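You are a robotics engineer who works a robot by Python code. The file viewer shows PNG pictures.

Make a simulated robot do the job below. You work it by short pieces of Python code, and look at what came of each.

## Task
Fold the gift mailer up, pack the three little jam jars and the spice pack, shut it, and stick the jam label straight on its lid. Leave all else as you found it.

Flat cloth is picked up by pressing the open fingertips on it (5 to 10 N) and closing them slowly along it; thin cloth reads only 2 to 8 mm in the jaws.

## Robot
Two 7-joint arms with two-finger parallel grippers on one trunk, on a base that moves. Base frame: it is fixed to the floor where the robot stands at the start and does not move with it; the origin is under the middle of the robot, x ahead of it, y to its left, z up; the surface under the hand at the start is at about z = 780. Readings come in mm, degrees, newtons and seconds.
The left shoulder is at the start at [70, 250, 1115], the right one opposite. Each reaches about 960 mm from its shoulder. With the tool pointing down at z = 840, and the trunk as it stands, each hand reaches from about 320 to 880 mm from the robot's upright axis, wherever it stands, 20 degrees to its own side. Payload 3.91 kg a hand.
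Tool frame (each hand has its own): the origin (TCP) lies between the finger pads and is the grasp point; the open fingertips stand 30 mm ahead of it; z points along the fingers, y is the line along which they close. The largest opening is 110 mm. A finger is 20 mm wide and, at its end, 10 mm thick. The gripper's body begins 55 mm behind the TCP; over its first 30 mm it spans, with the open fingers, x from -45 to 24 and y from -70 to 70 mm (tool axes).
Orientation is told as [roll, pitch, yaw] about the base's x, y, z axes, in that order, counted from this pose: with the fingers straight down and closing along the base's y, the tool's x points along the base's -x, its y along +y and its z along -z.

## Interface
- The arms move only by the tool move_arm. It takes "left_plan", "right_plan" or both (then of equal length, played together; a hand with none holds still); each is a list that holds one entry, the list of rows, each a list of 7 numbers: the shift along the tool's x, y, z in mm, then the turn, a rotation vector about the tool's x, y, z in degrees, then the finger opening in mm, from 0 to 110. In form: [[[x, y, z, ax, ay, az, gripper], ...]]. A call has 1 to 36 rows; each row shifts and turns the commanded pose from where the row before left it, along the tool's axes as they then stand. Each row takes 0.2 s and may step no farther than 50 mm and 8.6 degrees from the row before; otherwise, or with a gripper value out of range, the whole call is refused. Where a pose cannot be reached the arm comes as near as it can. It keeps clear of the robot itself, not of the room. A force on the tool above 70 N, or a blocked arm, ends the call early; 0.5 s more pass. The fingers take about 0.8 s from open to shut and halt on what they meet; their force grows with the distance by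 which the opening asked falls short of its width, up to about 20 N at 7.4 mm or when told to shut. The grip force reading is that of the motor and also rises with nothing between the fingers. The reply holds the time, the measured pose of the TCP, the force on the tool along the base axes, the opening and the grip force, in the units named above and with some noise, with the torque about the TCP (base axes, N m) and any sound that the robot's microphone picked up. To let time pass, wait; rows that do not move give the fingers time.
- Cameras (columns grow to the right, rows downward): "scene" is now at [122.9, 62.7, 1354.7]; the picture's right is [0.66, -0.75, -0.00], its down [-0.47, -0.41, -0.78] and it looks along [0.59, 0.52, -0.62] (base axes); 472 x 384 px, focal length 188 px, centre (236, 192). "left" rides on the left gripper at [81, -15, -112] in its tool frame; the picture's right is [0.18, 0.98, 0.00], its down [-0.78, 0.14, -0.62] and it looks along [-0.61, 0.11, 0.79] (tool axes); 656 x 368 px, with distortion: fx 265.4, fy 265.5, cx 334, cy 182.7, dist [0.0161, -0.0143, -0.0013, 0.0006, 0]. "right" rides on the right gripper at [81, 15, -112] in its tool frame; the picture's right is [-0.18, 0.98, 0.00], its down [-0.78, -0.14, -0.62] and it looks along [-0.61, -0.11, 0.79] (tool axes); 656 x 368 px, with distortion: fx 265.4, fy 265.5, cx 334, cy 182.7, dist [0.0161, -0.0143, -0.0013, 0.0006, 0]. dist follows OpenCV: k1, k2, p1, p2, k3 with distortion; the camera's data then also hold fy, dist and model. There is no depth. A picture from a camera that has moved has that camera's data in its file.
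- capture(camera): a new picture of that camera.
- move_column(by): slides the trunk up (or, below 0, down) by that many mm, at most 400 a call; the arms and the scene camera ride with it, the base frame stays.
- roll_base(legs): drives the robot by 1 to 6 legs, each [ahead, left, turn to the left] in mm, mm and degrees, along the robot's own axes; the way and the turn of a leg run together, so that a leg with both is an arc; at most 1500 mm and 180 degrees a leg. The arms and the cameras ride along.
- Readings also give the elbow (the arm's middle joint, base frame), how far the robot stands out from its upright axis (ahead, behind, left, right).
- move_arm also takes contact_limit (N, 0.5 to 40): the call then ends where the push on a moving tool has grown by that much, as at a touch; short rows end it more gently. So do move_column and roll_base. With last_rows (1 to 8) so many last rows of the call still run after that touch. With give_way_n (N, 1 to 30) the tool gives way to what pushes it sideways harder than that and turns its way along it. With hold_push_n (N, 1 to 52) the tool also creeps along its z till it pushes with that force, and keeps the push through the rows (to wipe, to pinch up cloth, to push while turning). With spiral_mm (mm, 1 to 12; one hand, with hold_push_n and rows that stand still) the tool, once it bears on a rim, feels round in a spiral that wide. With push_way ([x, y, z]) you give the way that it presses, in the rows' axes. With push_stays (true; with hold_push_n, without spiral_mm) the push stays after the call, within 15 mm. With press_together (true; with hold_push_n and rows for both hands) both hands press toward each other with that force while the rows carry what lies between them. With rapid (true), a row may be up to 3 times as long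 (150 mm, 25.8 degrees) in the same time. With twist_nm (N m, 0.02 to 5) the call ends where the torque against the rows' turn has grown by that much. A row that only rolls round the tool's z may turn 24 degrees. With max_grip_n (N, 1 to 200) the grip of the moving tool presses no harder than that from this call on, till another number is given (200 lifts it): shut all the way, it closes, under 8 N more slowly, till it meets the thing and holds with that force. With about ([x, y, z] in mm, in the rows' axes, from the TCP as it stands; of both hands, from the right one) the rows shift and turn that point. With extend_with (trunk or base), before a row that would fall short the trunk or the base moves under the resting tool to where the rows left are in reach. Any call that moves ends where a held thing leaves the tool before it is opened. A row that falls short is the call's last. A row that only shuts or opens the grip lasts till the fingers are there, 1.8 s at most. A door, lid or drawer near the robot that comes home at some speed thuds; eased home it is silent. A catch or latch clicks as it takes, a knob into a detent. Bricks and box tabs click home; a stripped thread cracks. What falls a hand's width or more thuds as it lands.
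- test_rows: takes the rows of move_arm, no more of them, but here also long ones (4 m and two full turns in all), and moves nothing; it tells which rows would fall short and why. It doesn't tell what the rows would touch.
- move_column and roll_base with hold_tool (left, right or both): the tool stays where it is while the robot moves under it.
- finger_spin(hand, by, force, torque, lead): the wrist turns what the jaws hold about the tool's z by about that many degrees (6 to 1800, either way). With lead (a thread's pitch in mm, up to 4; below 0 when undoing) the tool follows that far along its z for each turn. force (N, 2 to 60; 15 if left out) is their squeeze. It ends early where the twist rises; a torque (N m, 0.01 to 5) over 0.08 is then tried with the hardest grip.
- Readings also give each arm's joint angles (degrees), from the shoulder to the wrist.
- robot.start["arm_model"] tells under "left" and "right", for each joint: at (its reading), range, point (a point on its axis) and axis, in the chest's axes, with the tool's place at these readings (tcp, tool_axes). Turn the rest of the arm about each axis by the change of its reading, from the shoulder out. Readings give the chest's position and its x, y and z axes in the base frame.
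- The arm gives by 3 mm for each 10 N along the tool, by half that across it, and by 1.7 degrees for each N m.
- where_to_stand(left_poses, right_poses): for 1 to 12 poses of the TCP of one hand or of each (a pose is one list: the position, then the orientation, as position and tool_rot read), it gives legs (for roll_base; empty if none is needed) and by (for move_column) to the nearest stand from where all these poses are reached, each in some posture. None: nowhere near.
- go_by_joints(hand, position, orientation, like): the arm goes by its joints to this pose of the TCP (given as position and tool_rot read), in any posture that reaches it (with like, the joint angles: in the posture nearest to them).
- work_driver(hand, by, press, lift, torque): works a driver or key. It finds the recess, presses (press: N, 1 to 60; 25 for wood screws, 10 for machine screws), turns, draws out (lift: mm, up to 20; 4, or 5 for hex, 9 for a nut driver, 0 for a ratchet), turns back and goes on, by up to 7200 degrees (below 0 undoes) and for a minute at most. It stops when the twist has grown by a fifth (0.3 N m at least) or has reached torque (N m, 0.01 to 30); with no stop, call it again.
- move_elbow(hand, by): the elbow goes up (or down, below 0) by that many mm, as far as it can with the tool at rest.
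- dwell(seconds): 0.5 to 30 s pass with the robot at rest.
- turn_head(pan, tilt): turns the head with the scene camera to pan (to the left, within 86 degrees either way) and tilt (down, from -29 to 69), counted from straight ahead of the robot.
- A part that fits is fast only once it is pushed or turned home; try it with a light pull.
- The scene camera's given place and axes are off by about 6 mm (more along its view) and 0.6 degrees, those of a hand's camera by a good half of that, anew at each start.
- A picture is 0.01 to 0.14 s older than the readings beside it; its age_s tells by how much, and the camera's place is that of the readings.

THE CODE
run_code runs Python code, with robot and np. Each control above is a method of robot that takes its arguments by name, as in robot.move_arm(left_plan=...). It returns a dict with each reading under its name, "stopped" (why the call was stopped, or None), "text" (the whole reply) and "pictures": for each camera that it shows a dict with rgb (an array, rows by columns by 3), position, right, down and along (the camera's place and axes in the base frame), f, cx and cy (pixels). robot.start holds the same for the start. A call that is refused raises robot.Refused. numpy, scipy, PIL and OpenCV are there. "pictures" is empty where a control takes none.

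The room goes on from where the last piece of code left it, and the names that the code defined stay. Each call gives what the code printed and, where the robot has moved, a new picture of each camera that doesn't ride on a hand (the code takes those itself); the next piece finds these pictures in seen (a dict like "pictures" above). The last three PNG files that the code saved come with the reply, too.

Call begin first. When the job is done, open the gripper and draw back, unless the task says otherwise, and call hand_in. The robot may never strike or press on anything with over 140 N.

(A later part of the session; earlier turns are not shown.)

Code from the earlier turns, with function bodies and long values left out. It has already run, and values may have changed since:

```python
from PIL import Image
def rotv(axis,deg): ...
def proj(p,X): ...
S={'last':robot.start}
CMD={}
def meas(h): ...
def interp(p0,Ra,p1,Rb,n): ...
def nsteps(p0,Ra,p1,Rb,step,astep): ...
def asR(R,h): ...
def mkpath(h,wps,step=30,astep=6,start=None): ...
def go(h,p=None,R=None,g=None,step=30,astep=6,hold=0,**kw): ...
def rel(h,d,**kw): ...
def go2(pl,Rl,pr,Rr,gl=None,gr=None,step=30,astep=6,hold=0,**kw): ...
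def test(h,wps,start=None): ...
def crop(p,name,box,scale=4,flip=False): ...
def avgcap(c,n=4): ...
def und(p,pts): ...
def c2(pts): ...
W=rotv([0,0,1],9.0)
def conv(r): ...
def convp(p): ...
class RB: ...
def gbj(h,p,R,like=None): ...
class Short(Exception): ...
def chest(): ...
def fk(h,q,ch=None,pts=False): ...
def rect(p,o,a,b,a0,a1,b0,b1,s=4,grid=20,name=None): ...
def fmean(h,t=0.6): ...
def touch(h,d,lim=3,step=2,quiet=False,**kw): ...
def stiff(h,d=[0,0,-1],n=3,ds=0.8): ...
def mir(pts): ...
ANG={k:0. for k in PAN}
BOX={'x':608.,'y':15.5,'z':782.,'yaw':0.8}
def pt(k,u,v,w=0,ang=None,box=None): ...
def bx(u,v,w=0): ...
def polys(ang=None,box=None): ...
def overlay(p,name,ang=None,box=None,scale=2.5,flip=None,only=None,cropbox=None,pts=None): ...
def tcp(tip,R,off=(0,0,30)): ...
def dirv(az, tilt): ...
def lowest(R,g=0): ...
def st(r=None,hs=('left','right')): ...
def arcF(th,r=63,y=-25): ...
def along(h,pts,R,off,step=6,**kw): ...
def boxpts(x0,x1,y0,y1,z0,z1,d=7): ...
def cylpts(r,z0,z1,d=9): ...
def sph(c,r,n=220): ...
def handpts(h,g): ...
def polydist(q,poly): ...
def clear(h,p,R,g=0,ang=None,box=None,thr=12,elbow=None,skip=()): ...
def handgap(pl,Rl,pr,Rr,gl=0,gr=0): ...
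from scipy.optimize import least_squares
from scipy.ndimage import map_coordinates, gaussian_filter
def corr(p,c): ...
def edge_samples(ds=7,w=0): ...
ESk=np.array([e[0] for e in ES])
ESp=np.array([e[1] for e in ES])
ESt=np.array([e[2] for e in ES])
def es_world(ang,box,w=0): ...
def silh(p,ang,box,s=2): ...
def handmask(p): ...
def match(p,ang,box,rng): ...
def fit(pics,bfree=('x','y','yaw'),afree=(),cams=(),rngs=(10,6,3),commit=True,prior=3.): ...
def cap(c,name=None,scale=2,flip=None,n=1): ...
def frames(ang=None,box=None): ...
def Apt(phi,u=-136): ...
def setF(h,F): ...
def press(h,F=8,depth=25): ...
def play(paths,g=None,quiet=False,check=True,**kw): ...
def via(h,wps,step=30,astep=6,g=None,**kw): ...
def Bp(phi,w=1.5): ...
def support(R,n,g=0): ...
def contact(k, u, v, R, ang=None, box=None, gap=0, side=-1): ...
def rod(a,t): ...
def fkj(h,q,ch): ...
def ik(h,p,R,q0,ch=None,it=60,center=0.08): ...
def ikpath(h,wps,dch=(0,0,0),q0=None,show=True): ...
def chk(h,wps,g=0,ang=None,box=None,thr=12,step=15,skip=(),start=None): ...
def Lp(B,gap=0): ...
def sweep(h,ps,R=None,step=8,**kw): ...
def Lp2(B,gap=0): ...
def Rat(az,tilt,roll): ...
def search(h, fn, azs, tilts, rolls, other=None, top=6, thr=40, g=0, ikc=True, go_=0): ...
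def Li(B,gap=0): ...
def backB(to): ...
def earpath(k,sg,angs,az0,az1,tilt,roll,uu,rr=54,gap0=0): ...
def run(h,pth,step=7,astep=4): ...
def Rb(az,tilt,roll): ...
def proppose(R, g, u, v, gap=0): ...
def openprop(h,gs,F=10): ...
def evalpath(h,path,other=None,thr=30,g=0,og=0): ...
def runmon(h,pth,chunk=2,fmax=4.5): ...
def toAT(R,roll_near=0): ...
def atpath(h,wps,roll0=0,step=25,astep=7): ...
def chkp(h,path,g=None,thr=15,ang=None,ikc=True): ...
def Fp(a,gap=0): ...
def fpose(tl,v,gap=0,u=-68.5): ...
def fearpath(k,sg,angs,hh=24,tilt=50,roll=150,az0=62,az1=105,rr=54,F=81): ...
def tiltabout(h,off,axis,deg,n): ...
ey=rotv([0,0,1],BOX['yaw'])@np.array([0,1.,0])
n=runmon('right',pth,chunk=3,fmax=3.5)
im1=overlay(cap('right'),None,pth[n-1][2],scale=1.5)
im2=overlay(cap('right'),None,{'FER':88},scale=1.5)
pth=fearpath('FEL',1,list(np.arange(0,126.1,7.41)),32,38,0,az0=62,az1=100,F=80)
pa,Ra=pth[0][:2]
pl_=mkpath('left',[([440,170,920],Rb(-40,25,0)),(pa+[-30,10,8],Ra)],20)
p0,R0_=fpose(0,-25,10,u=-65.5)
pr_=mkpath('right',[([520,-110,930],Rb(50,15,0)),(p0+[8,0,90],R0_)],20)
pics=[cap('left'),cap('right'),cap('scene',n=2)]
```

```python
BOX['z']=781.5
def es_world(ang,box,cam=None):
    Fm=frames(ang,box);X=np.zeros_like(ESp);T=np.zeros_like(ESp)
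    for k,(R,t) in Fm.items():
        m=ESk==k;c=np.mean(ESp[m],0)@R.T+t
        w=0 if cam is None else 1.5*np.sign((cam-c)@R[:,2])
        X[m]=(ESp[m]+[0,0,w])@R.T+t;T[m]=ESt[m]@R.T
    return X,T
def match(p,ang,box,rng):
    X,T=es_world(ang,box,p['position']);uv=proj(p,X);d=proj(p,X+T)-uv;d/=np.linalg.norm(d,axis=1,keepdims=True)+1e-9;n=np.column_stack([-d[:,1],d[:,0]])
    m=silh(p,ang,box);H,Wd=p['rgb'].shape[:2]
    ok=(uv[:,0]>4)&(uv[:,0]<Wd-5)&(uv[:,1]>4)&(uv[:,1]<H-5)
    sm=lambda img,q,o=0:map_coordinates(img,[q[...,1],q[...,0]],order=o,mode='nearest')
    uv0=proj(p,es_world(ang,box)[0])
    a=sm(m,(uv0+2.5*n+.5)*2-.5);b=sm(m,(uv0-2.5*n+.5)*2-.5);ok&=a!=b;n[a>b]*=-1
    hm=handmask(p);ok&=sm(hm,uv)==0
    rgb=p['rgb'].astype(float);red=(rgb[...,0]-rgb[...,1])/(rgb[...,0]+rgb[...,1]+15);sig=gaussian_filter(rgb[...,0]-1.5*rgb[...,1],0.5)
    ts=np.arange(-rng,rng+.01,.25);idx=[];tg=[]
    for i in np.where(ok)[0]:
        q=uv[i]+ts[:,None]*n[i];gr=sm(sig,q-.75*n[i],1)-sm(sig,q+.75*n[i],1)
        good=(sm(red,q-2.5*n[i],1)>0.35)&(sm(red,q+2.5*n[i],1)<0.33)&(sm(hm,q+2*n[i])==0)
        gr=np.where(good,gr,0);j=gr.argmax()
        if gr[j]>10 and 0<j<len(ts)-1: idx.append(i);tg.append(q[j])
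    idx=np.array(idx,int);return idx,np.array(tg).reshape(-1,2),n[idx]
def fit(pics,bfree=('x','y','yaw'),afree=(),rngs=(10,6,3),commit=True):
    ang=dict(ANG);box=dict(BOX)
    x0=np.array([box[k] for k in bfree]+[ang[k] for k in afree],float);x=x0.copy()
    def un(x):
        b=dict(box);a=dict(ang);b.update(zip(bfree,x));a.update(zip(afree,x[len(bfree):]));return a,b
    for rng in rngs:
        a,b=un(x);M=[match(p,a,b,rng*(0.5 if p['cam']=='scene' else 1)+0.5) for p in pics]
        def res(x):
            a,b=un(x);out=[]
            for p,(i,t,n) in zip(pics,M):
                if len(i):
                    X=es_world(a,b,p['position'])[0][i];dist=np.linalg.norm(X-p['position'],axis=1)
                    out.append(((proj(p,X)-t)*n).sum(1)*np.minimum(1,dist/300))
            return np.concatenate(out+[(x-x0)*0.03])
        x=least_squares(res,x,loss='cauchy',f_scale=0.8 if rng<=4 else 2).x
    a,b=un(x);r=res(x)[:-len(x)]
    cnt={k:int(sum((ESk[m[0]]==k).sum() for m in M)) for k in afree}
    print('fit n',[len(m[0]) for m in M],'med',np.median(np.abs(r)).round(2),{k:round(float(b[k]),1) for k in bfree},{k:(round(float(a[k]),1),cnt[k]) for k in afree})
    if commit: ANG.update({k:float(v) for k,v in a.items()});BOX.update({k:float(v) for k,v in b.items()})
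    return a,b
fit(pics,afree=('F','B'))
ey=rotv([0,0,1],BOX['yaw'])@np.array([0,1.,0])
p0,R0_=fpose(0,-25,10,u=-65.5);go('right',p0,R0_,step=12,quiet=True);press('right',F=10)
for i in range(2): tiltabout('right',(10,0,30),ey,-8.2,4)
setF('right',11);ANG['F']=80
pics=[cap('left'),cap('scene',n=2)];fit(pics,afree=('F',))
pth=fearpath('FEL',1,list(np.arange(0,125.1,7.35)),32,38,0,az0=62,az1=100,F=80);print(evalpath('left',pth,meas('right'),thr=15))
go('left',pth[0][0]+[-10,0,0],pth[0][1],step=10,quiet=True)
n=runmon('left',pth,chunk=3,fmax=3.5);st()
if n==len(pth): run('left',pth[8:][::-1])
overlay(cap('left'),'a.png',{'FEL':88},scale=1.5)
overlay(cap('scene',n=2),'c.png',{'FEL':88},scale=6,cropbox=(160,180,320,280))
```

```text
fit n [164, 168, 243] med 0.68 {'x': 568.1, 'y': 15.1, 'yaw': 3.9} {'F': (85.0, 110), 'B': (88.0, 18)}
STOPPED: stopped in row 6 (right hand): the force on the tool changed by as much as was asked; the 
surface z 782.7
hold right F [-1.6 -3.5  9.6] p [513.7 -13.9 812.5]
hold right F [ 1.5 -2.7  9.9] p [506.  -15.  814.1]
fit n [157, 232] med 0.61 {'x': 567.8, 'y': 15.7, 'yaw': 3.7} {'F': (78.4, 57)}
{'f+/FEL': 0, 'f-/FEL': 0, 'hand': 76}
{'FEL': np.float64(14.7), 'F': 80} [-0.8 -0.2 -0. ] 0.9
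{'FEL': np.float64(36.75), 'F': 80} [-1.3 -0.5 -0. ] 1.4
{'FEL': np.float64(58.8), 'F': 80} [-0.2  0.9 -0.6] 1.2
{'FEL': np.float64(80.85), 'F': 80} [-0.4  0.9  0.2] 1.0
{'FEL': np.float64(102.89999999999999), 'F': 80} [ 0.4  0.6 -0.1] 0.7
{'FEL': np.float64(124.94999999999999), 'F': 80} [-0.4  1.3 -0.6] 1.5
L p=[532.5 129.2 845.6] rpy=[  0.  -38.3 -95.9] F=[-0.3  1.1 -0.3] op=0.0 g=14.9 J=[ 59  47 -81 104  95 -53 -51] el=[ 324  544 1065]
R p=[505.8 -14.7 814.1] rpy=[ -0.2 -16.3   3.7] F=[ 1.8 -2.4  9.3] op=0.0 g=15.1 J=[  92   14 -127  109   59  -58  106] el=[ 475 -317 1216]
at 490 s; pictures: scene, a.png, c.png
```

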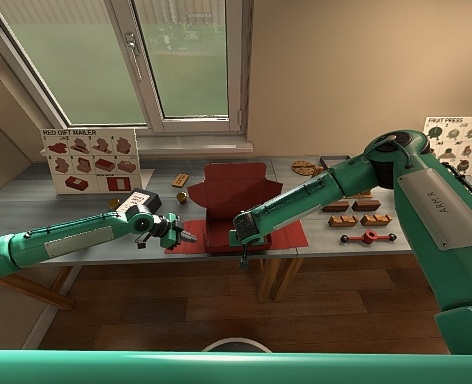

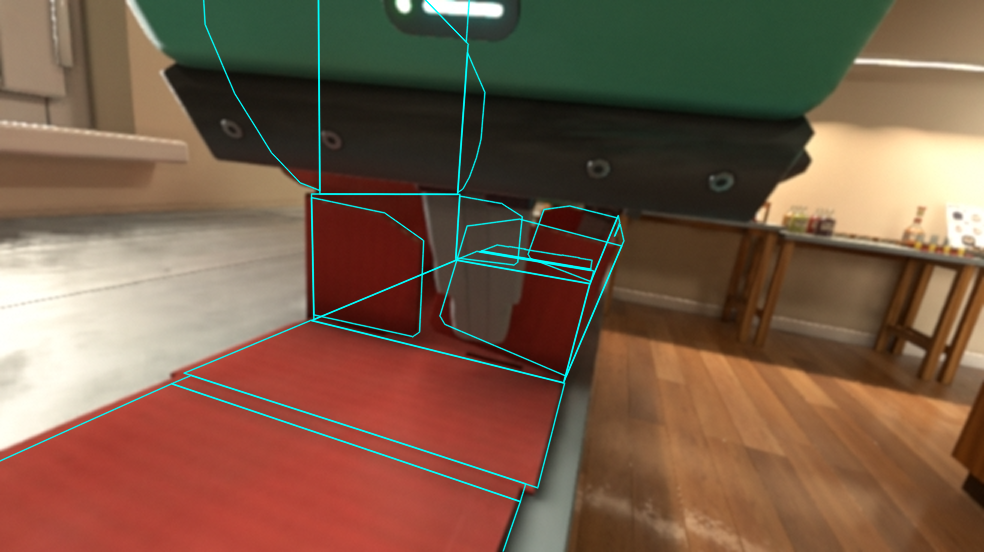

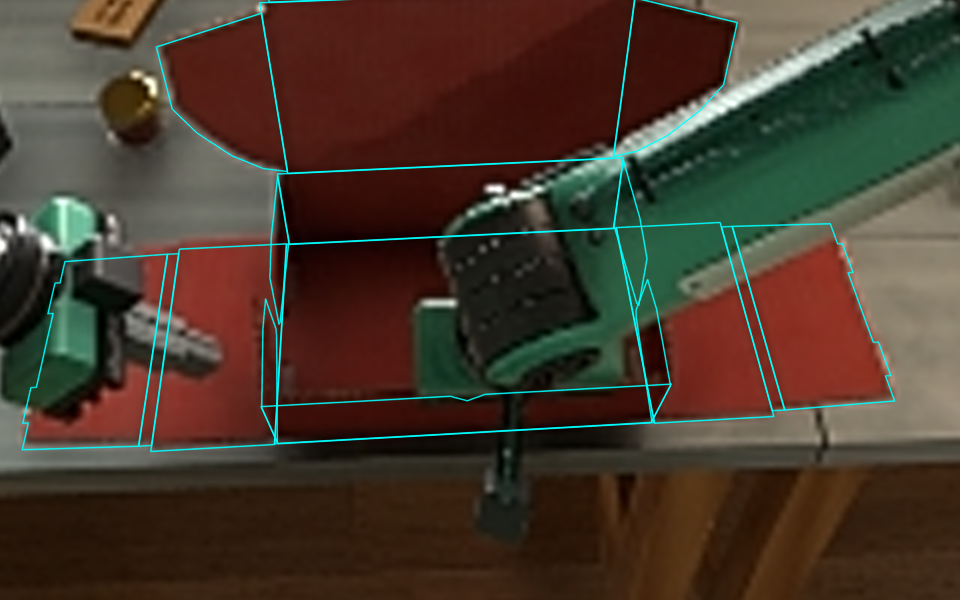

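```python
ANG['FEL']=87
go('left',CMD['left'][0]+[0,30,70],quiet=True)
setF('right',4);tiltabout('right',(10,0,30),ey,14.5,6)
rel('right',[4,0,10],quiet=True,step=5);rel('right',[8,0,90],quiet=True,step=15)
go2([560,215,960],Rb(-90,5,0),[560,-185,960],Rb(90,5,0),gl=110,gr=110,quiet=True,hold=1)
ANG['F']=86
pics=[cap('left',n=2),cap('right',n=2),cap('scene',n=2)];fit(pics,afree=('F','B','lid'))
overlay(pics[0],'a.png',scale=2.5);overlay(pics[1],'b.png',scale=2.5)
```

```text
hold right F [ 2.2 -0.8  4.4] p [505.7 -14.6 814.2]
fit n [77, 85, 283] med 0.38 {'x': 569.2, 'y': 14.5, 'yaw': 3.7} {'F': (86.8, 69), 'B': (87.2, 30), 'lid': (2.5, 4)}
at 501 s; pictures: scene, a.png, b.png
```

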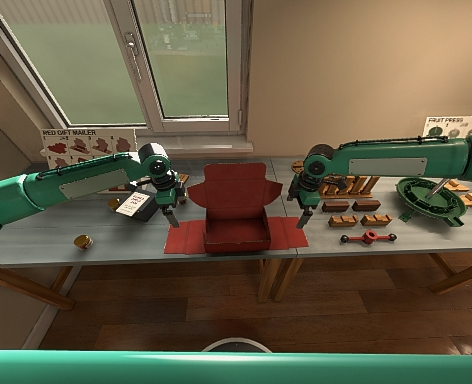

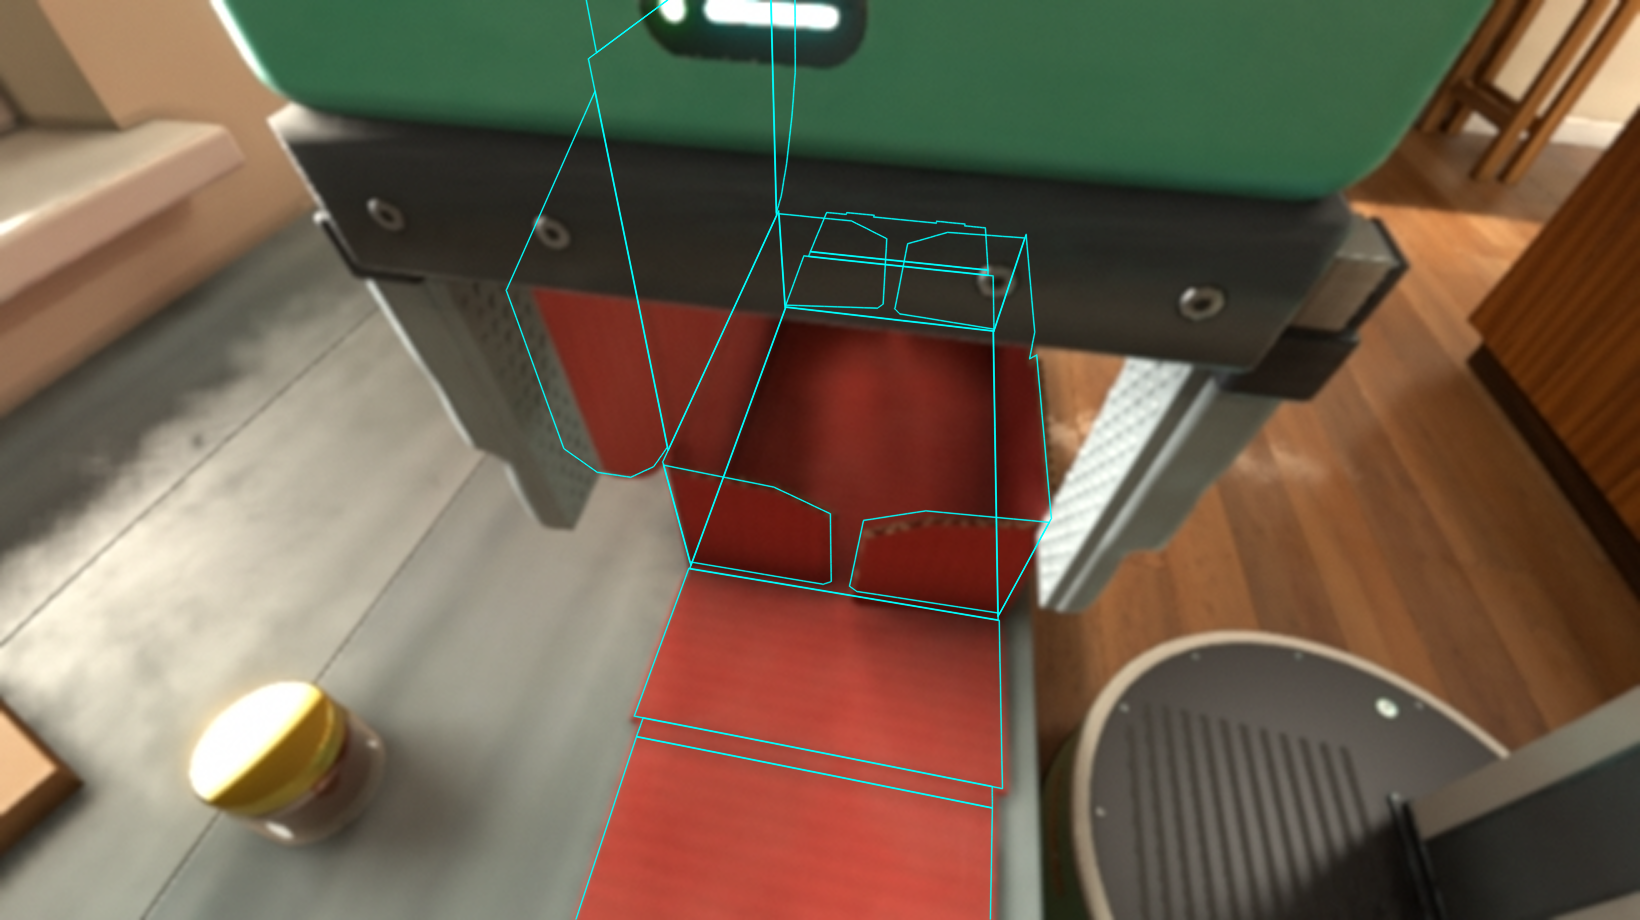

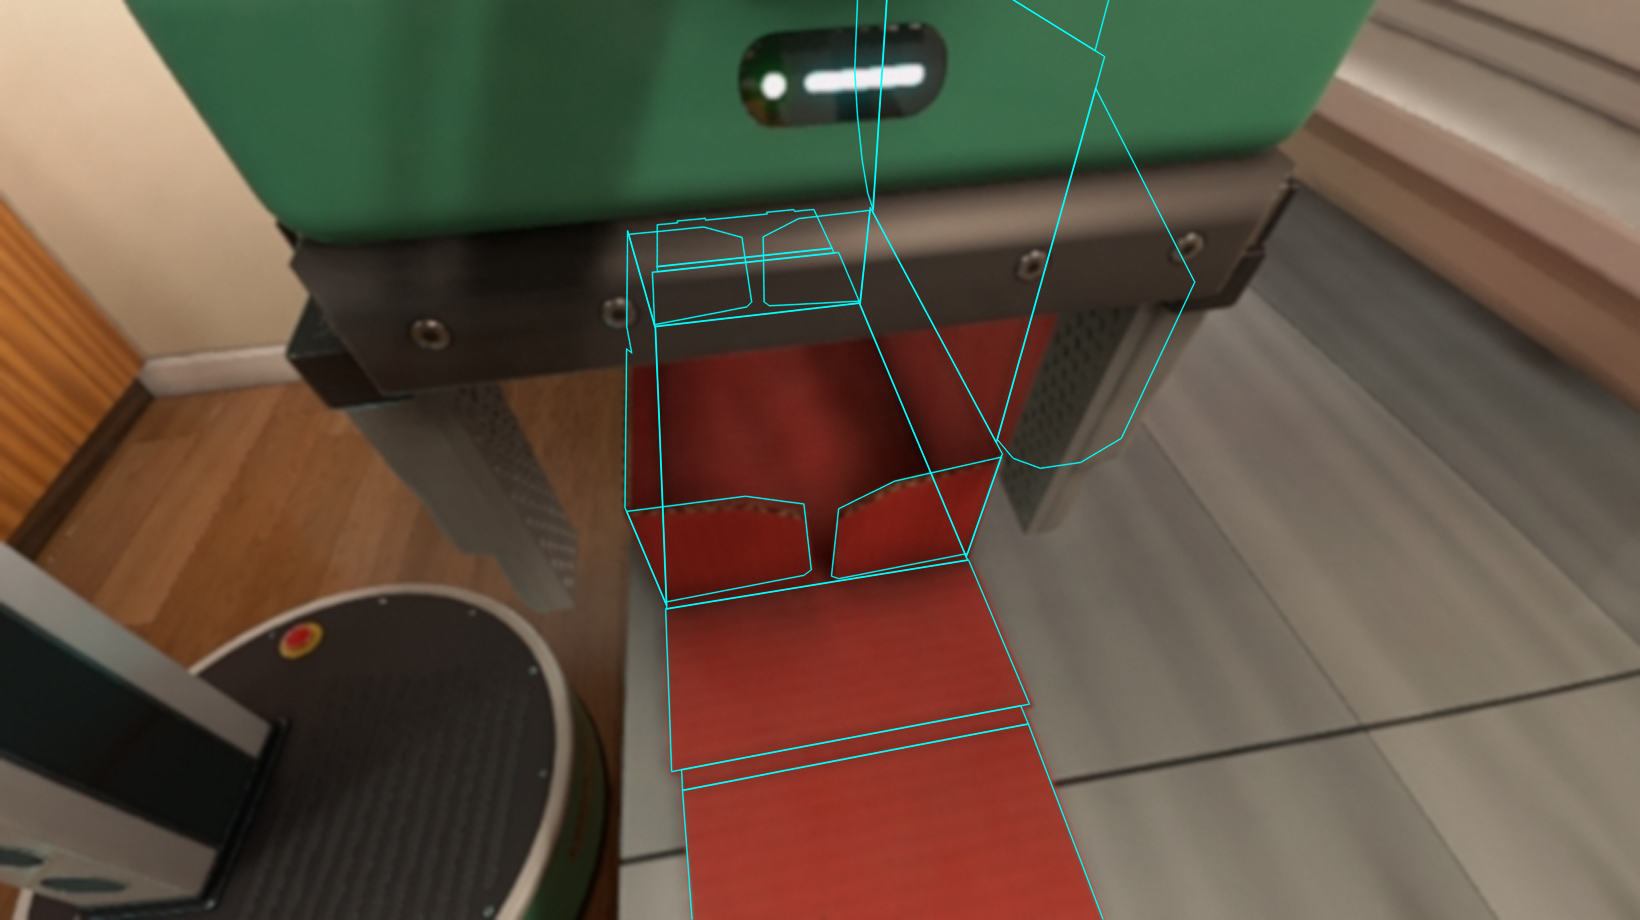

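```python
ANG.update(FEL=82,BEL=87,FER=87,BER=85)
go2([500,260,960],Rb(-60,10,0),[530,-120,960],Rb(70,10,30),gl=0,gr=0,quiet=True)
RHr=Rb(68,14,65);pH=contact('base',6,0,RHr,side=1)
pr_=mkpath('right',[(pH+[-10,-10,110],RHr),(pH+[0,0,10],RHr)],20);chkp('right',pr_,thr=20);play({'right':pr_})
press('right',F=5)
go('right',CMD['right'][0]+[-52,-3,0],step=4);print(fmean('right'))
BOX['x']-=52;BOX['y']-=3;setF('right',17)
RLf=Rb(-10,52,0)
pl_=mkpath('left',[([400,230,860],Rb(-20,40,0)),(contact('SL',-100,182,RLf,gap=28),RLf)],20);chkp('left',pl_);play({'left':pl_})
pics=[cap('left'),cap('scene',n=2)];fit(pics,afree=('B',))
overlay(pics[0],'a.png',scale=2);overlay(pics[1],'c.png',scale=5,cropbox=(140,150,340,300))
```

```text
chk right {'hand': 186, 'f+/base': 12, 'f+/table': 15, 'f-/base': 10, 'f-/table': 13}
   ik worst 0.0 end [  80   22 -106   95   77  -57   70] [ 454 -372 1135] min elbow z 1135
R p=[574.    7.7 827.9] rpy=[12.9 -6.2  6. ] F=[-0.1  0.5  0.4] op=0.0 g=14.5 J=[  90   18 -120   95   84  -46   73] el=[ 467 -345 1198]
STOPPED: stopped in row 7 (right hand): the force on the tool changed by as much as was asked; the 
surface z 782.6
hold right F [ 0.1 -1.5  4.2] p [573.8   8.2 814.6]
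R p=[521.5   4.5 813.4] rpy=[12.8 -6.3  6. ] F=[ 1.8 -0.6  3.2] op=0.0 g=14.6 J=[  89   19 -122  103   75  -46   84] el=[ 467 -356 1194]
(array([ 1.4, -0.2,  3. ]), array([521.5,   4.5, 813.4]))
hold right F [ 0.5 -1.2 15.3] p [520.8   5.1 813.9]
chk left {'hand': 167, 'f+/SL': 9, 'f+/PL': 11, 'f+/IL': 12, 'f-/SL': 10, 'f-/PL': 14}
   ik worst 0.0 end [ 21  52 -87 129 -29 -73  90] [178 561 968] min elbow z 968
L p=[383.5 188.  763.4] rpy=[ -0.3 -51.6  -5.5] F=[-0.6 -0.7  0.6] op=0.0 g=15.3 J=[ 26  52 -91 130 -28 -75  93] el=[197 561 972]
fit n [8, 254] med 0.28 {'x': 536.0, 'y': 14.3, 'yaw': 2.4} {'B': (88.1, 10)}
at 520 s; pictures: scene, a.png, c.png
```

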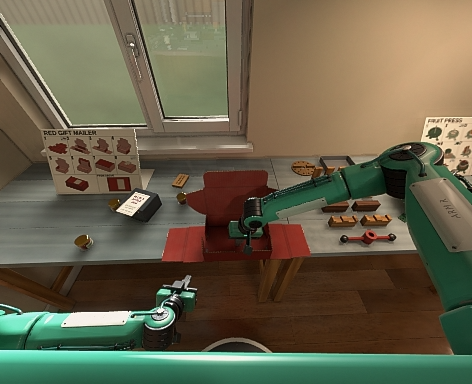

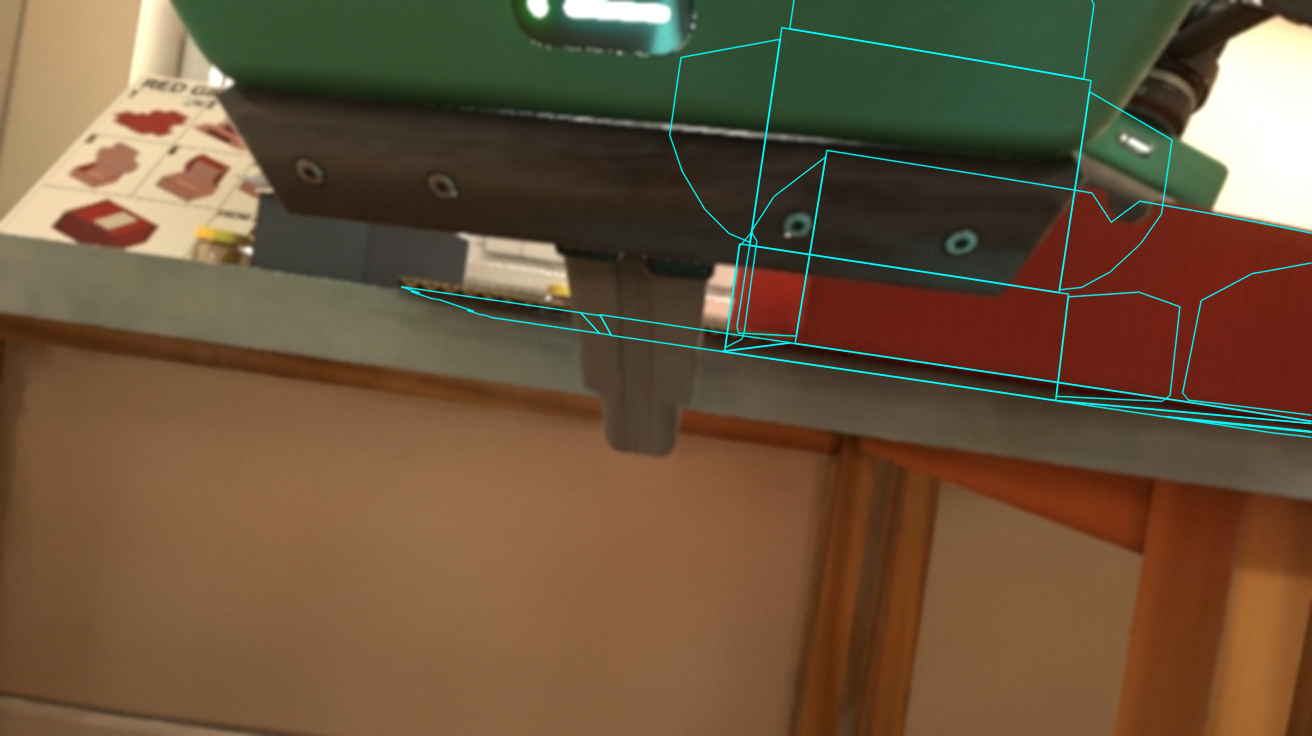

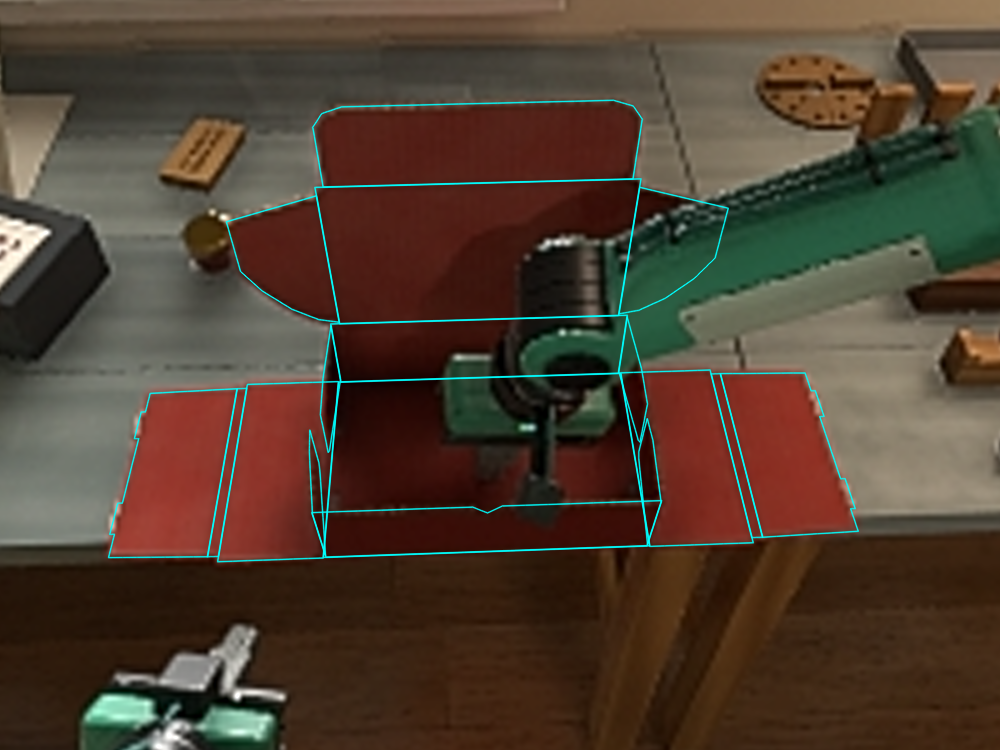

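```python
rel('right',[0,0,12],quiet=True,step=4)
RHr=Rb(68,14,65);go('right',contact('base',8,-3,RHr,side=1,gap=6),RHr,quiet=True,step=10);press('right',F=9)
go('right',CMD['right'][0]+[-16,0,0],step=3,quiet=True);print(fmean('right'));BOX['x']-=15
setF('right',18)
pics=[cap('left'),cap('scene',n=2)];fit(pics,afree=('B',))
def spath(sg,angs):
    k='SL' if sg>0 else 'SR';out=[]
    for a in angs:
        R=Rb(-sg*np.interp(a,[0,20,83],[8,12,50]),np.interp(a,[0,83],[54,48]),0)
        out.append((contact(k,np.interp(a,[-10,10,60],[-66,-62,-48]),sg*181,R,{k:a}),R,{k:a}))
    return out
pth=spath(1,np.arange(-12,84,5));print(evalpath('left',pth,meas('right'),thr=15));print(evalpath('left',pth[:3],thr=15));print(pth[0][0])
```

```text
STOPPED: stopped in row 5 (right hand): the force on the tool changed by as much as was asked; the 
surface z 783.6
hold right F [ 0.1 -0.3  8.3] p [542.4   3.3 812.9]
(array([ 3.6, -1. ,  8.3]), array([527.2,   5.9, 813.3]))
hold right F [ 1.6 -1.3 18.1] p [527.2   5.8 813. ]
fit n [9, 260] med 0.29 {'x': 522.9, 'y': 15.3, 'yaw': 2.0} {'B': (88.6, 9)}
{'f+/SL': -1, 'f+/PL': -1, 'f+/IL': -1, 'f-/SL': -1, 'f-/PL': -1, 'hand': 103, 'f-/IL': -1, 'body/IL': 4, 'f-/FEL': 6, 'f+/FEL': 11}
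{'f+/SL': -1, 'f+/PL': 3, 'f+/IL': 11, 'f-/SL': -1, 'f-/PL': 13}
[426.4 192.7 775.3]
at 530 s; pictures: scene
```

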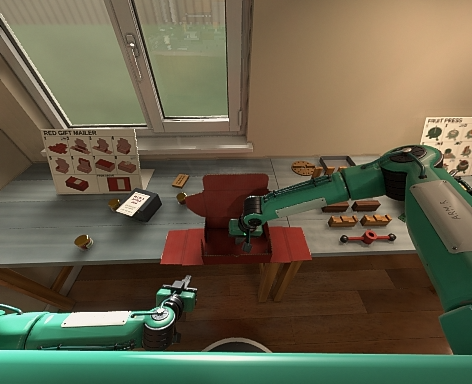

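```python
via('left',[(pth[0][0]+[-30,0,-14],pth[0][1]),(pth[0][0]+[0,0,-14],None)],step=10,quiet=True)
n=runmon('left',pth[:10],chunk=3,fmax=7);print(fmean('right'))
overlay(cap('left'),'a.png',pth[n-1][2],scale=1.5)
```

```text
{'SL': np.int64(-2)} [-2.  -1.2 -2.1] 3.1
{'SL': np.int64(13)} [-2.4 -1.6 -4.1] 5.0
{'SL': np.int64(28)} [-2.5 -0.7 -3.5] 4.3
{'SL': np.int64(33)} [-2.5 -0.1 -3.2] 4.0
(array([ 4.4,  1.3, 17.5]), array([529.3,   5.5, 813.1]))
at 538 s; pictures: scene, a.png
```

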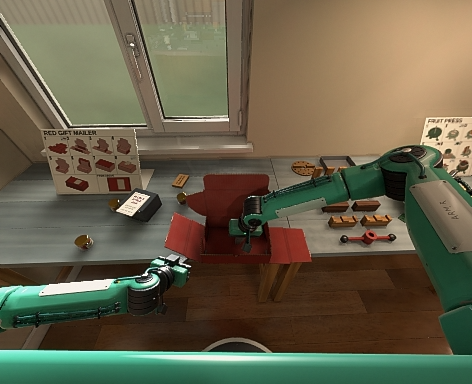

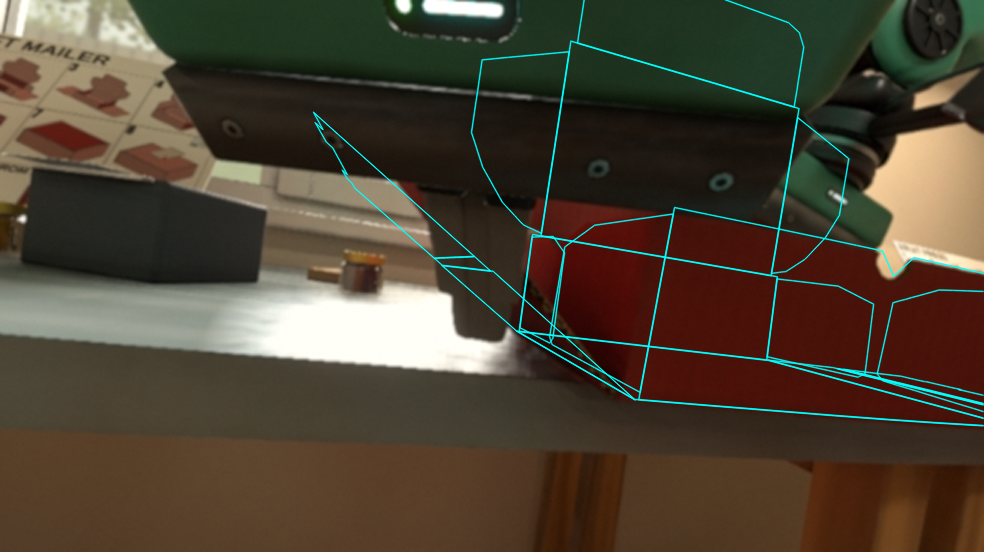

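```python
ANG['SL']=42
pics=[cap('scene',n=3)];fit(pics,afree=('SL',),rngs=(14,10,6,3));overlay(pics[0],'c.png',scale=5,cropbox=(140,150,340,300));overlay(cap('left'),'a.png',scale=1.5)
```

```text
fit n [251] med 0.26 {'x': 524.3, 'y': 16.7, 'yaw': 0.2} {'SL': (44.4, 12)}
at 538 s; pictures: c.png, a.png
```

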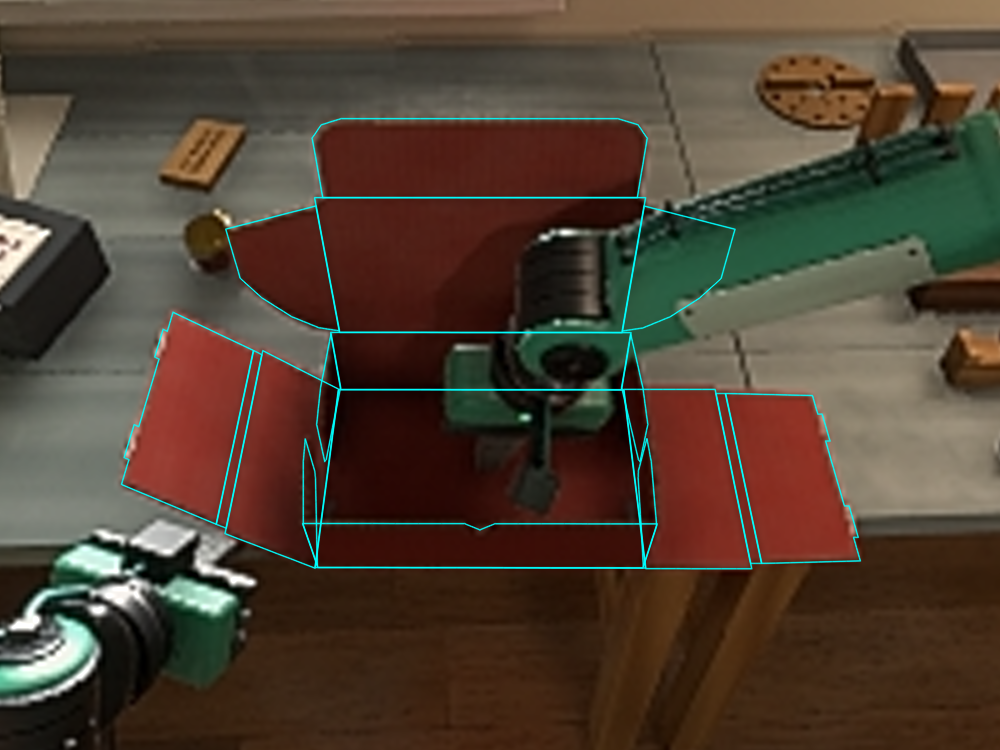

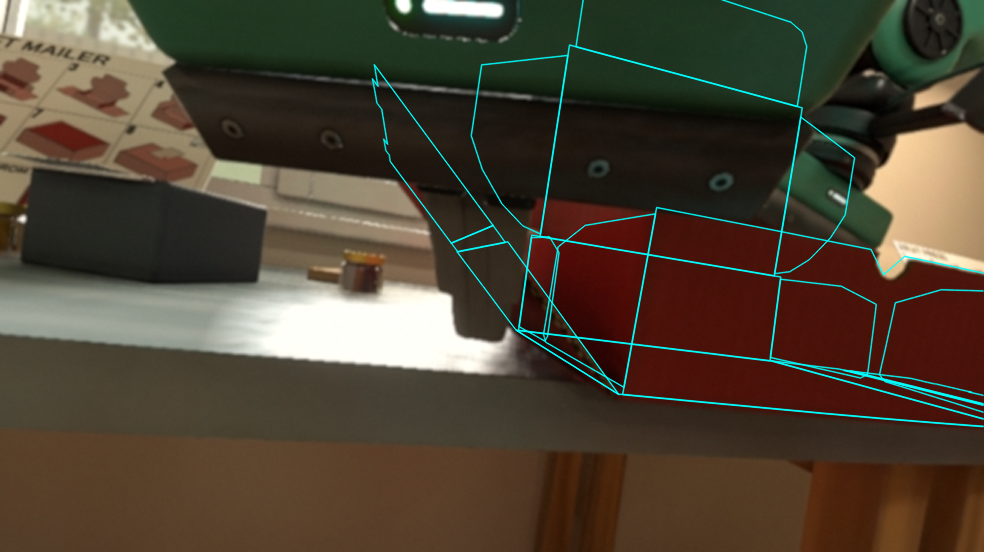

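```python
def spath2(sg,angs,u=-52):
    k='SL' if sg>0 else 'SR';out=[]
    for a in angs:
        R=Rb(-sg*np.interp(a,[38,60,85],[22,45,55]),52,0)
        out.append((contact(k,u,sg*181,R,{k:a}),R,{k:a}))
    return out
pth=spath2(1,np.arange(40,86,4.5));print(evalpath('left',pth,meas('right'),thr=12),pth[0][0]-CMD['left'][0])
n=runmon('left',pth,chunk=3,fmax=7);print(fmean('right'))
ANG['SL']=pth[n-1][2]['SL']
pics=[cap('scene',n=3)];fit(pics,afree=('SL',));overlay(pics[0],'c.png',scale=5,cropbox=(140,150,340,300));overlay(cap('left'),'a.png',scale=1.5)
```

```text
{'f+/SL': 1, 'f+/PL': -1, 'f+/IL': -1, 'f-/SL': -1, 'f-/PL': -1, 'f-/IL': -1, 'body/IL': 5, 'hand': 105, 'f-/FEL': 5, 'f+/FEL': 9} [11.5  3.1  6.4]
{'SL': np.float64(49.0)} [ 0.4  0.7 -1.8] 1.9
{'SL': np.float64(62.5)} [ 0.8  1.3 -1.6] 2.2
{'SL': np.float64(76.0)} [-1.1  1.  -1.5] 2.1
{'SL': np.float64(85.0)} [ 1.3  1.5 -1.4] 2.4
(array([ 4. , -0.6, 17.7]), array([527.8,   4.1, 812.8]))
fit n [230] med 0.27 {'x': 525.5, 'y': 17.2, 'yaw': -2.1} {'SL': (87.1, 8)}
at 545 s; pictures: scene, c.png, a.png
```

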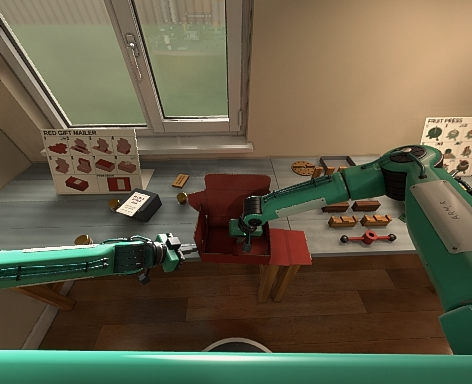

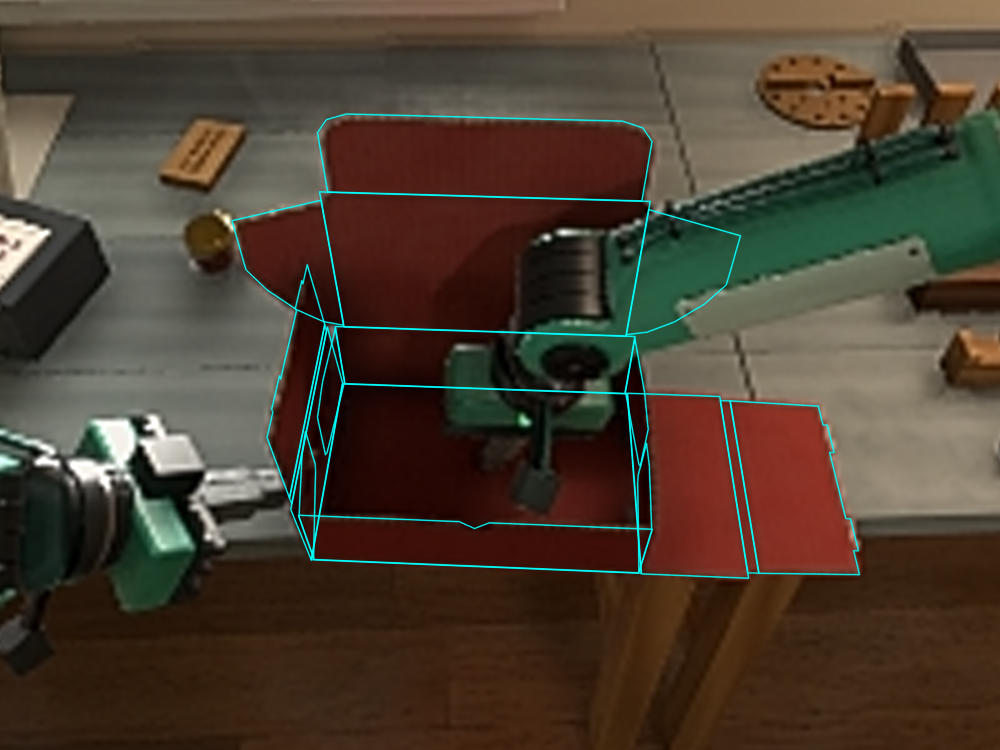

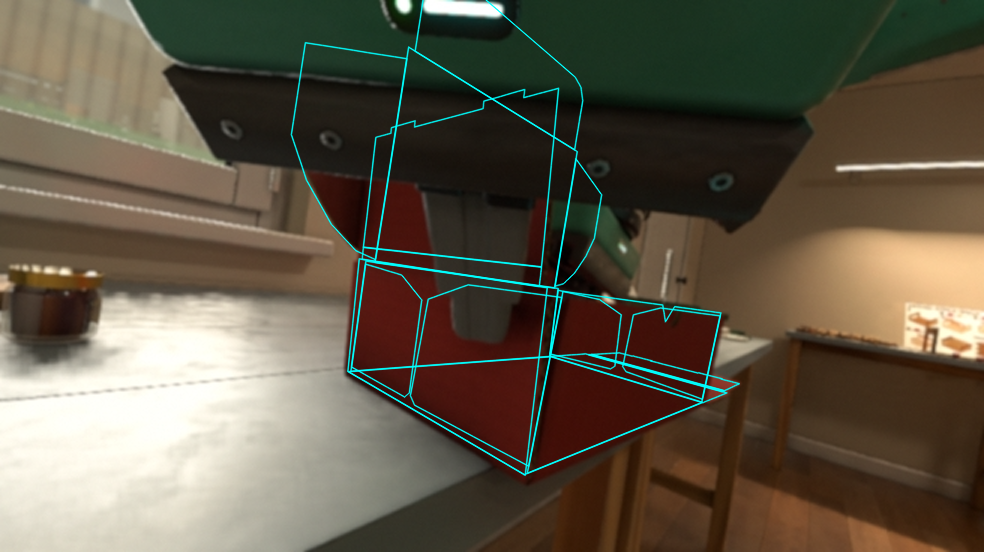

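```python
pth=spath2(1,np.arange(85,38,-4.5));run('left',pth)
go('left',CMD['left'][0]+[-60,25,0],quiet=True,step=15)
ANG['SL']=55
rel('right',[0,0,12],quiet=True,step=4)
RHr=Rb(90,20,0)
def hold2(R,v,g,gap=0,u=-2): return bx(u,v,1.3+gap)-R@np.array([0,0,30])+[0,0,(R@np.array([0,0,30.]))[2]-lowest(R,g)]
pr_=mkpath('right',[(CMD['right'][0]+[-5,-10,25],None),(hold2(RHr,-42,66,30),RHr)],15,5);chkp('right',pr_,thr=20);print(clear('right',hold2(RHr,-42,66),RHr,66,thr=25))
```

```text
chk right {'f+/base': 18, 'f-/base': 16, 'f-/table': 19, 'hand': 197, 'body/lid': 17}
   ik worst 0.0 end [  80   33 -106  107   79  -53  -12] [ 421 -441 1141] min elbow z 1141
{'f+/base': 0, 'f+/table': 3, 'f-/base': 0, 'f-/table': 3, 'body/F': 20, 'body/B': 22, 'body/lid': 21, 'body/FER': 23, 'body/BER': 24, 'body/DR': 21, 'wrist/lid': 22, 'wrist/T': 25, 'wrist/DR': 22}
at 551 s; pictures: scene
```

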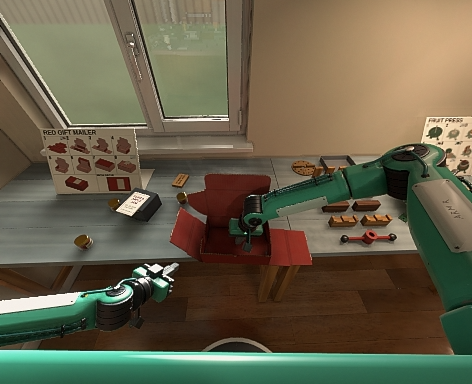

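```python
pr_=mkpath('right',[(CMD['right'][0]+[-5,-10,25],None),(hold2(RHr,-42,60,25,u=2),RHr)],15,5)
play({'right':pr_},{'right':60},quiet=True);go('right',hold2(RHr,-42,60,7,u=2),quiet=True,step=10);press('right',F=16)
pics=[cap('left'),cap('scene',n=3)];fit(pics,afree=('SL','B'));overlay(pics[1],'c.png',scale=5,cropbox=(140,150,340,300))
def rollpose(sg,S_,th,tau,g=None,r=50,u=-4,vout=122.0):
    s='L' if sg>0 else 'R';Pn=min(90,0.58*th);an={'S'+s:S_,'P'+s:Pn,'I'+s:th-Pn}
    R=Rb(-90*sg,max(tau,1e-3),-90*sg);Rk,t=frames(an)['I'+s];n=Rk[:,2]   # n: direction of push
    Rb_,tb=frames(an)['base'];ev=Rb_[:,1]*sg;e=R[:,1]*np.sign(R[:,1]@ev)   # e: closing axis, pointing outward
    c=t+Rk@np.array([u,sg*(204+r),-1.5])
    tipc=c-n*5*abs(e@n)              # centre of the inner fingertip's end
    if th>=150: tipc=tipc+ (1-abs(e@n))*0
    pad=tipc+5*e
    if g is None: g=(vout-(pad-tb)@ev)/(e@ev)
    return pad+e*g/2-30*R[:,2],R,float(g),an
def rollpath(sg,S0):
    g90=rollpose(sg,90,90,25)[2];out=[]
    for S_ in np.linspace(S0-6,90,8): out.append(rollpose(sg,S_,np.interp(S_,[S0,S0+12,90],[0,12,20]),np.interp(S_,[S0,90],[52,35]),g90))
    for th in np.arange(27,90,7): out.append(rollpose(sg,90,th,np.interp(th,[20,90],[35,25]),g90))
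    for th in np.arange(90,181,6): out.append(rollpose(sg,90,th,np.interp(th,[90,135,175],[25,12,0])))
    return out
rp=rollpath(1,ANG['SL'])
for p,R,g,an in rp[::2]: print({k:round(v) for k,v in an.items()},(frames()['base'][0].T@(p-bx(0,0))),round(g),clear('left',p,R,g,an,thr=10),handgap(p,R,*meas('right'),g,60))
```

```text
STOPPED: stopped in row 4 (right hand): the force on the tool changed by as much as was asked; the 
surface z 783.3
hold right F [-2.  -2.  16.6] p [526.4 -34.6 814.5]
fit n [150, 248] med 0.44 {'x': 522.1, 'y': 15.9, 'yaw': -2.0} {'SL': (55.1, 34), 'B': (88.9, 6)}
{'SL': 49, 'PL': 0, 'IL': 0} [ -4.  257.5  88.4] 60 {'f-/IL': 0} 241
{'SL': 61, 'PL': 3, 'IL': 2} [ -4.  231.3 110.5] 60 {'f-/IL': 0} 214
{'SL': 72, 'PL': 8, 'IL': 6} [ -4.  198.4 128.1] 60 {'f-/IL': 0} 181
{'SL': 84, 'PL': 10, 'IL': 8} [ -4.  166.8 136.2] 60 {'f-/IL': 0} 150
{'SL': 90, 'PL': 16, 'IL': 11} [ -4.  143.9 135.9] 60 {'f-/IL': 0} 127
{'SL': 90, 'PL': 24, 'IL': 17} [ -4.  131.2 130.4] 60 {'f-/IL': 0} 114
{'SL': 90, 'PL': 32, 'IL': 23} [ -4.  120.7 122.1] 60 {'f-/IL': 0} 102
{'SL': 90, 'PL': 40, 'IL': 29} [ -4.  113.4 112.6] 60 {'f+/FEL': 5, 'f+/SL': 5, 'f+/PL': 6, 'f-/IL': 0} 96
{'SL': 90, 'PL': 48, 'IL': 35} [ -4.  108.9 102.7] 60 {'f+/FEL': -1, 'f+/BEL': 2, 'f+/SL': 2, 'f+/PL': 7, 'f-/IL': 0} 93
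{'SL': 90, 'PL': 56, 'IL': 40} [ -4.  106.5  93.5] 59 {'f+/FEL': -1, 'f+/BEL': -1, 'f+/SL': 1, 'f+/PL': 10, 'f-/IL': 0} 94
{'SL': 90, 'PL': 63, 'IL': 45} [ -4.  105.2  85.9] 57 {'f+/FEL': -1, 'f+/BEL': -1, 'f+/SL': 1, 'f-/IL': 0} 96
{'SL': 90, 'PL': 70, 'IL': 50} [ -4.  104.9  78.6] 53 {'f+/FEL': -1, 'f+/BEL': -1, 'f+/SL': 1, 'f-/IL': 0} 99
{'SL': 90, 'PL': 77, 'IL': 55} [ -4.  105.5  71.9] 47 {'f+/FEL': -1, 'f+/BEL': -1, 'f+/SL': 1, 'f+/PL': 10, 'f-/IL': 0} 97
{'SL': 90, 'PL': 84, 'IL': 60} [ -4. 107.  66.] 40 {'f+/FEL': -1, 'f+/BEL': -1, 'f+/SL': 1, 'f+/PL': 8, 'f-/IL': 0} 92
{'SL': 90, 'PL': 90, 'IL': 66} [ -4.  109.2  61.1] 32 {'f+/FEL': -1, 'f+/BEL': -1, 'f+/SL': 1, 'f+/PL': 6, 'f-/IL': 0} 90
{'SL': 90, 'PL': 90, 'IL': 78} [ -4.  112.   58.3] 22 {'f+/FEL': -1, 'f+/BEL': -1, 'f+/SL': 1, 'f+/PL': 3, 'f-/PL': 9, 'f-/IL': 0} 88
{'SL': 90, 'PL': 90, 'IL': 90} [ -4.  116.   56.5] 12 {'f+/FEL': -1, 'f+/BEL': -1, 'f+/SL': 1, 'f+/PL': 1, 'f+/IL': 9, 'f-/BEL': 10, 'f-/SL': 8, 'f-/PL': 0, 'f-/IL': 0} 90
at 559 s; pictures: scene, c.png
```

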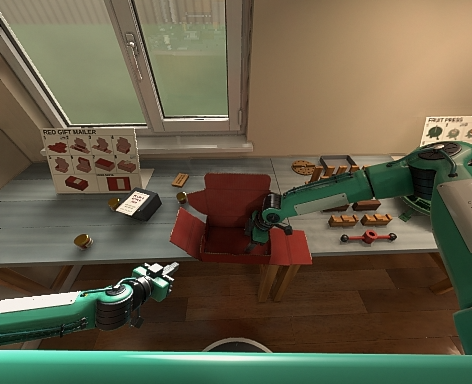

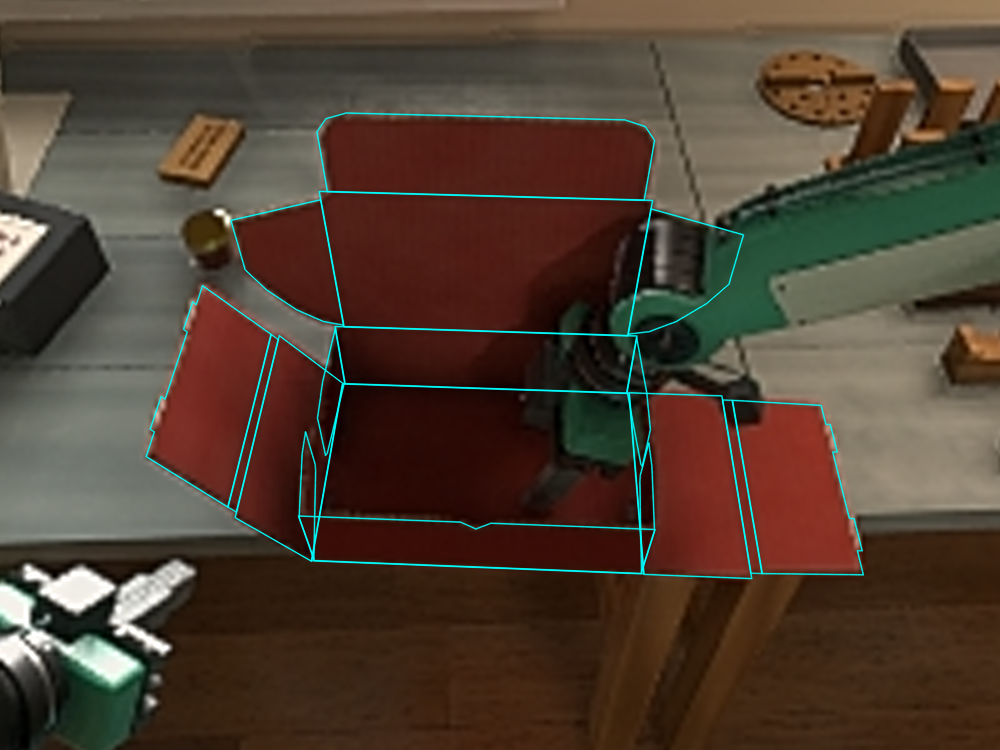

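```python
p0,R0_,g0,_=rp[0]
pl_=atpath('left',[(p0+[-110,10,10],(-75,48,-70)),(p0+[-60,8,-3],toAT(R0_,-90)),(p0+[0,5,-3],None)],0);chkp('left',pl_,g=60);play({'left':pl_},{'left':g0})
def runr(h,seg,**kw):
    poses=[];gs=[];p,R=CMD[h]
    for q,Q,g,a in seg:
        s=interp(p,R,q,Q,nsteps(p,R,q,Q,9,5));poses+=s;gs+=[g]*len(s);p,R=q,Q
    return play({h:poses},{h:gs},quiet=True,**kw)
def runrm(h,seg,chunk=3,fmax=8):
    o='left' if h=='right' else 'right'
    for i in range(0,len(seg),chunk):
        runr(h,seg[i:i+chunk]);f=fmean(h,0.5)[0];a=seg[min(i+chunk,len(seg))-1][3]
        print({k:round(v) for k,v in a.items()},f,round(np.linalg.norm(f),1),'op',S['last'][h+'_opening'],'gf',S['last'][h+'_grip_force'],'other',W.T@np.array(S['last'][o+'_mean force']))
        if np.linalg.norm(f)>fmax: print('too much force');return min(i+chunk,len(seg))
    return len(seg)
n=runrm('left',rp[:12])
overlay(cap('left'),'a.png',rp[n-1][3],scale=2);overlay(cap('right'),'b.png',rp[n-1][3],scale=1.5)
```

```text
chk left {'hand': 219}
   ik worst 0.0 end [ 65  66 -92 100 134 -50   2] [ 244  615 1131] min elbow z 1098
L p=[528.3 279.9 868.2] rpy=[-52.4   0.4  -1.5] F=[-0.3 -0.1 -0.1] op=59.6 g=0.1 J=[  75   65 -104  100  140  -46   -2] el=[ 259  615 1153]
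{'SL': 61, 'PL': 3, 'IL': 2} [-0.2  0.1 -0. ] 0.3 op 59.3 gf 0.1 other [-2.5 -1.9 15.6]
{'SL': 78, 'PL': 9, 'IL': 7} [0.6 0.5 0.7] 1.1 op 59.7 gf 0.1 other [-2.4 -1.7 15. ]
{'SL': 90, 'PL': 16, 'IL': 11} [ 0.3  1.9 -0.1] 1.9 op 59.2 gf 0.1 other [-2.2 -1.1 15.7]
{'SL': 90, 'PL': 28, 'IL': 20} [0.9 1.8 0.4] 2.0 op 59.3 gf 0.0 other [-2.4 -1.1 16.2]
at 571 s; pictures: scene, a.png, b.png
```

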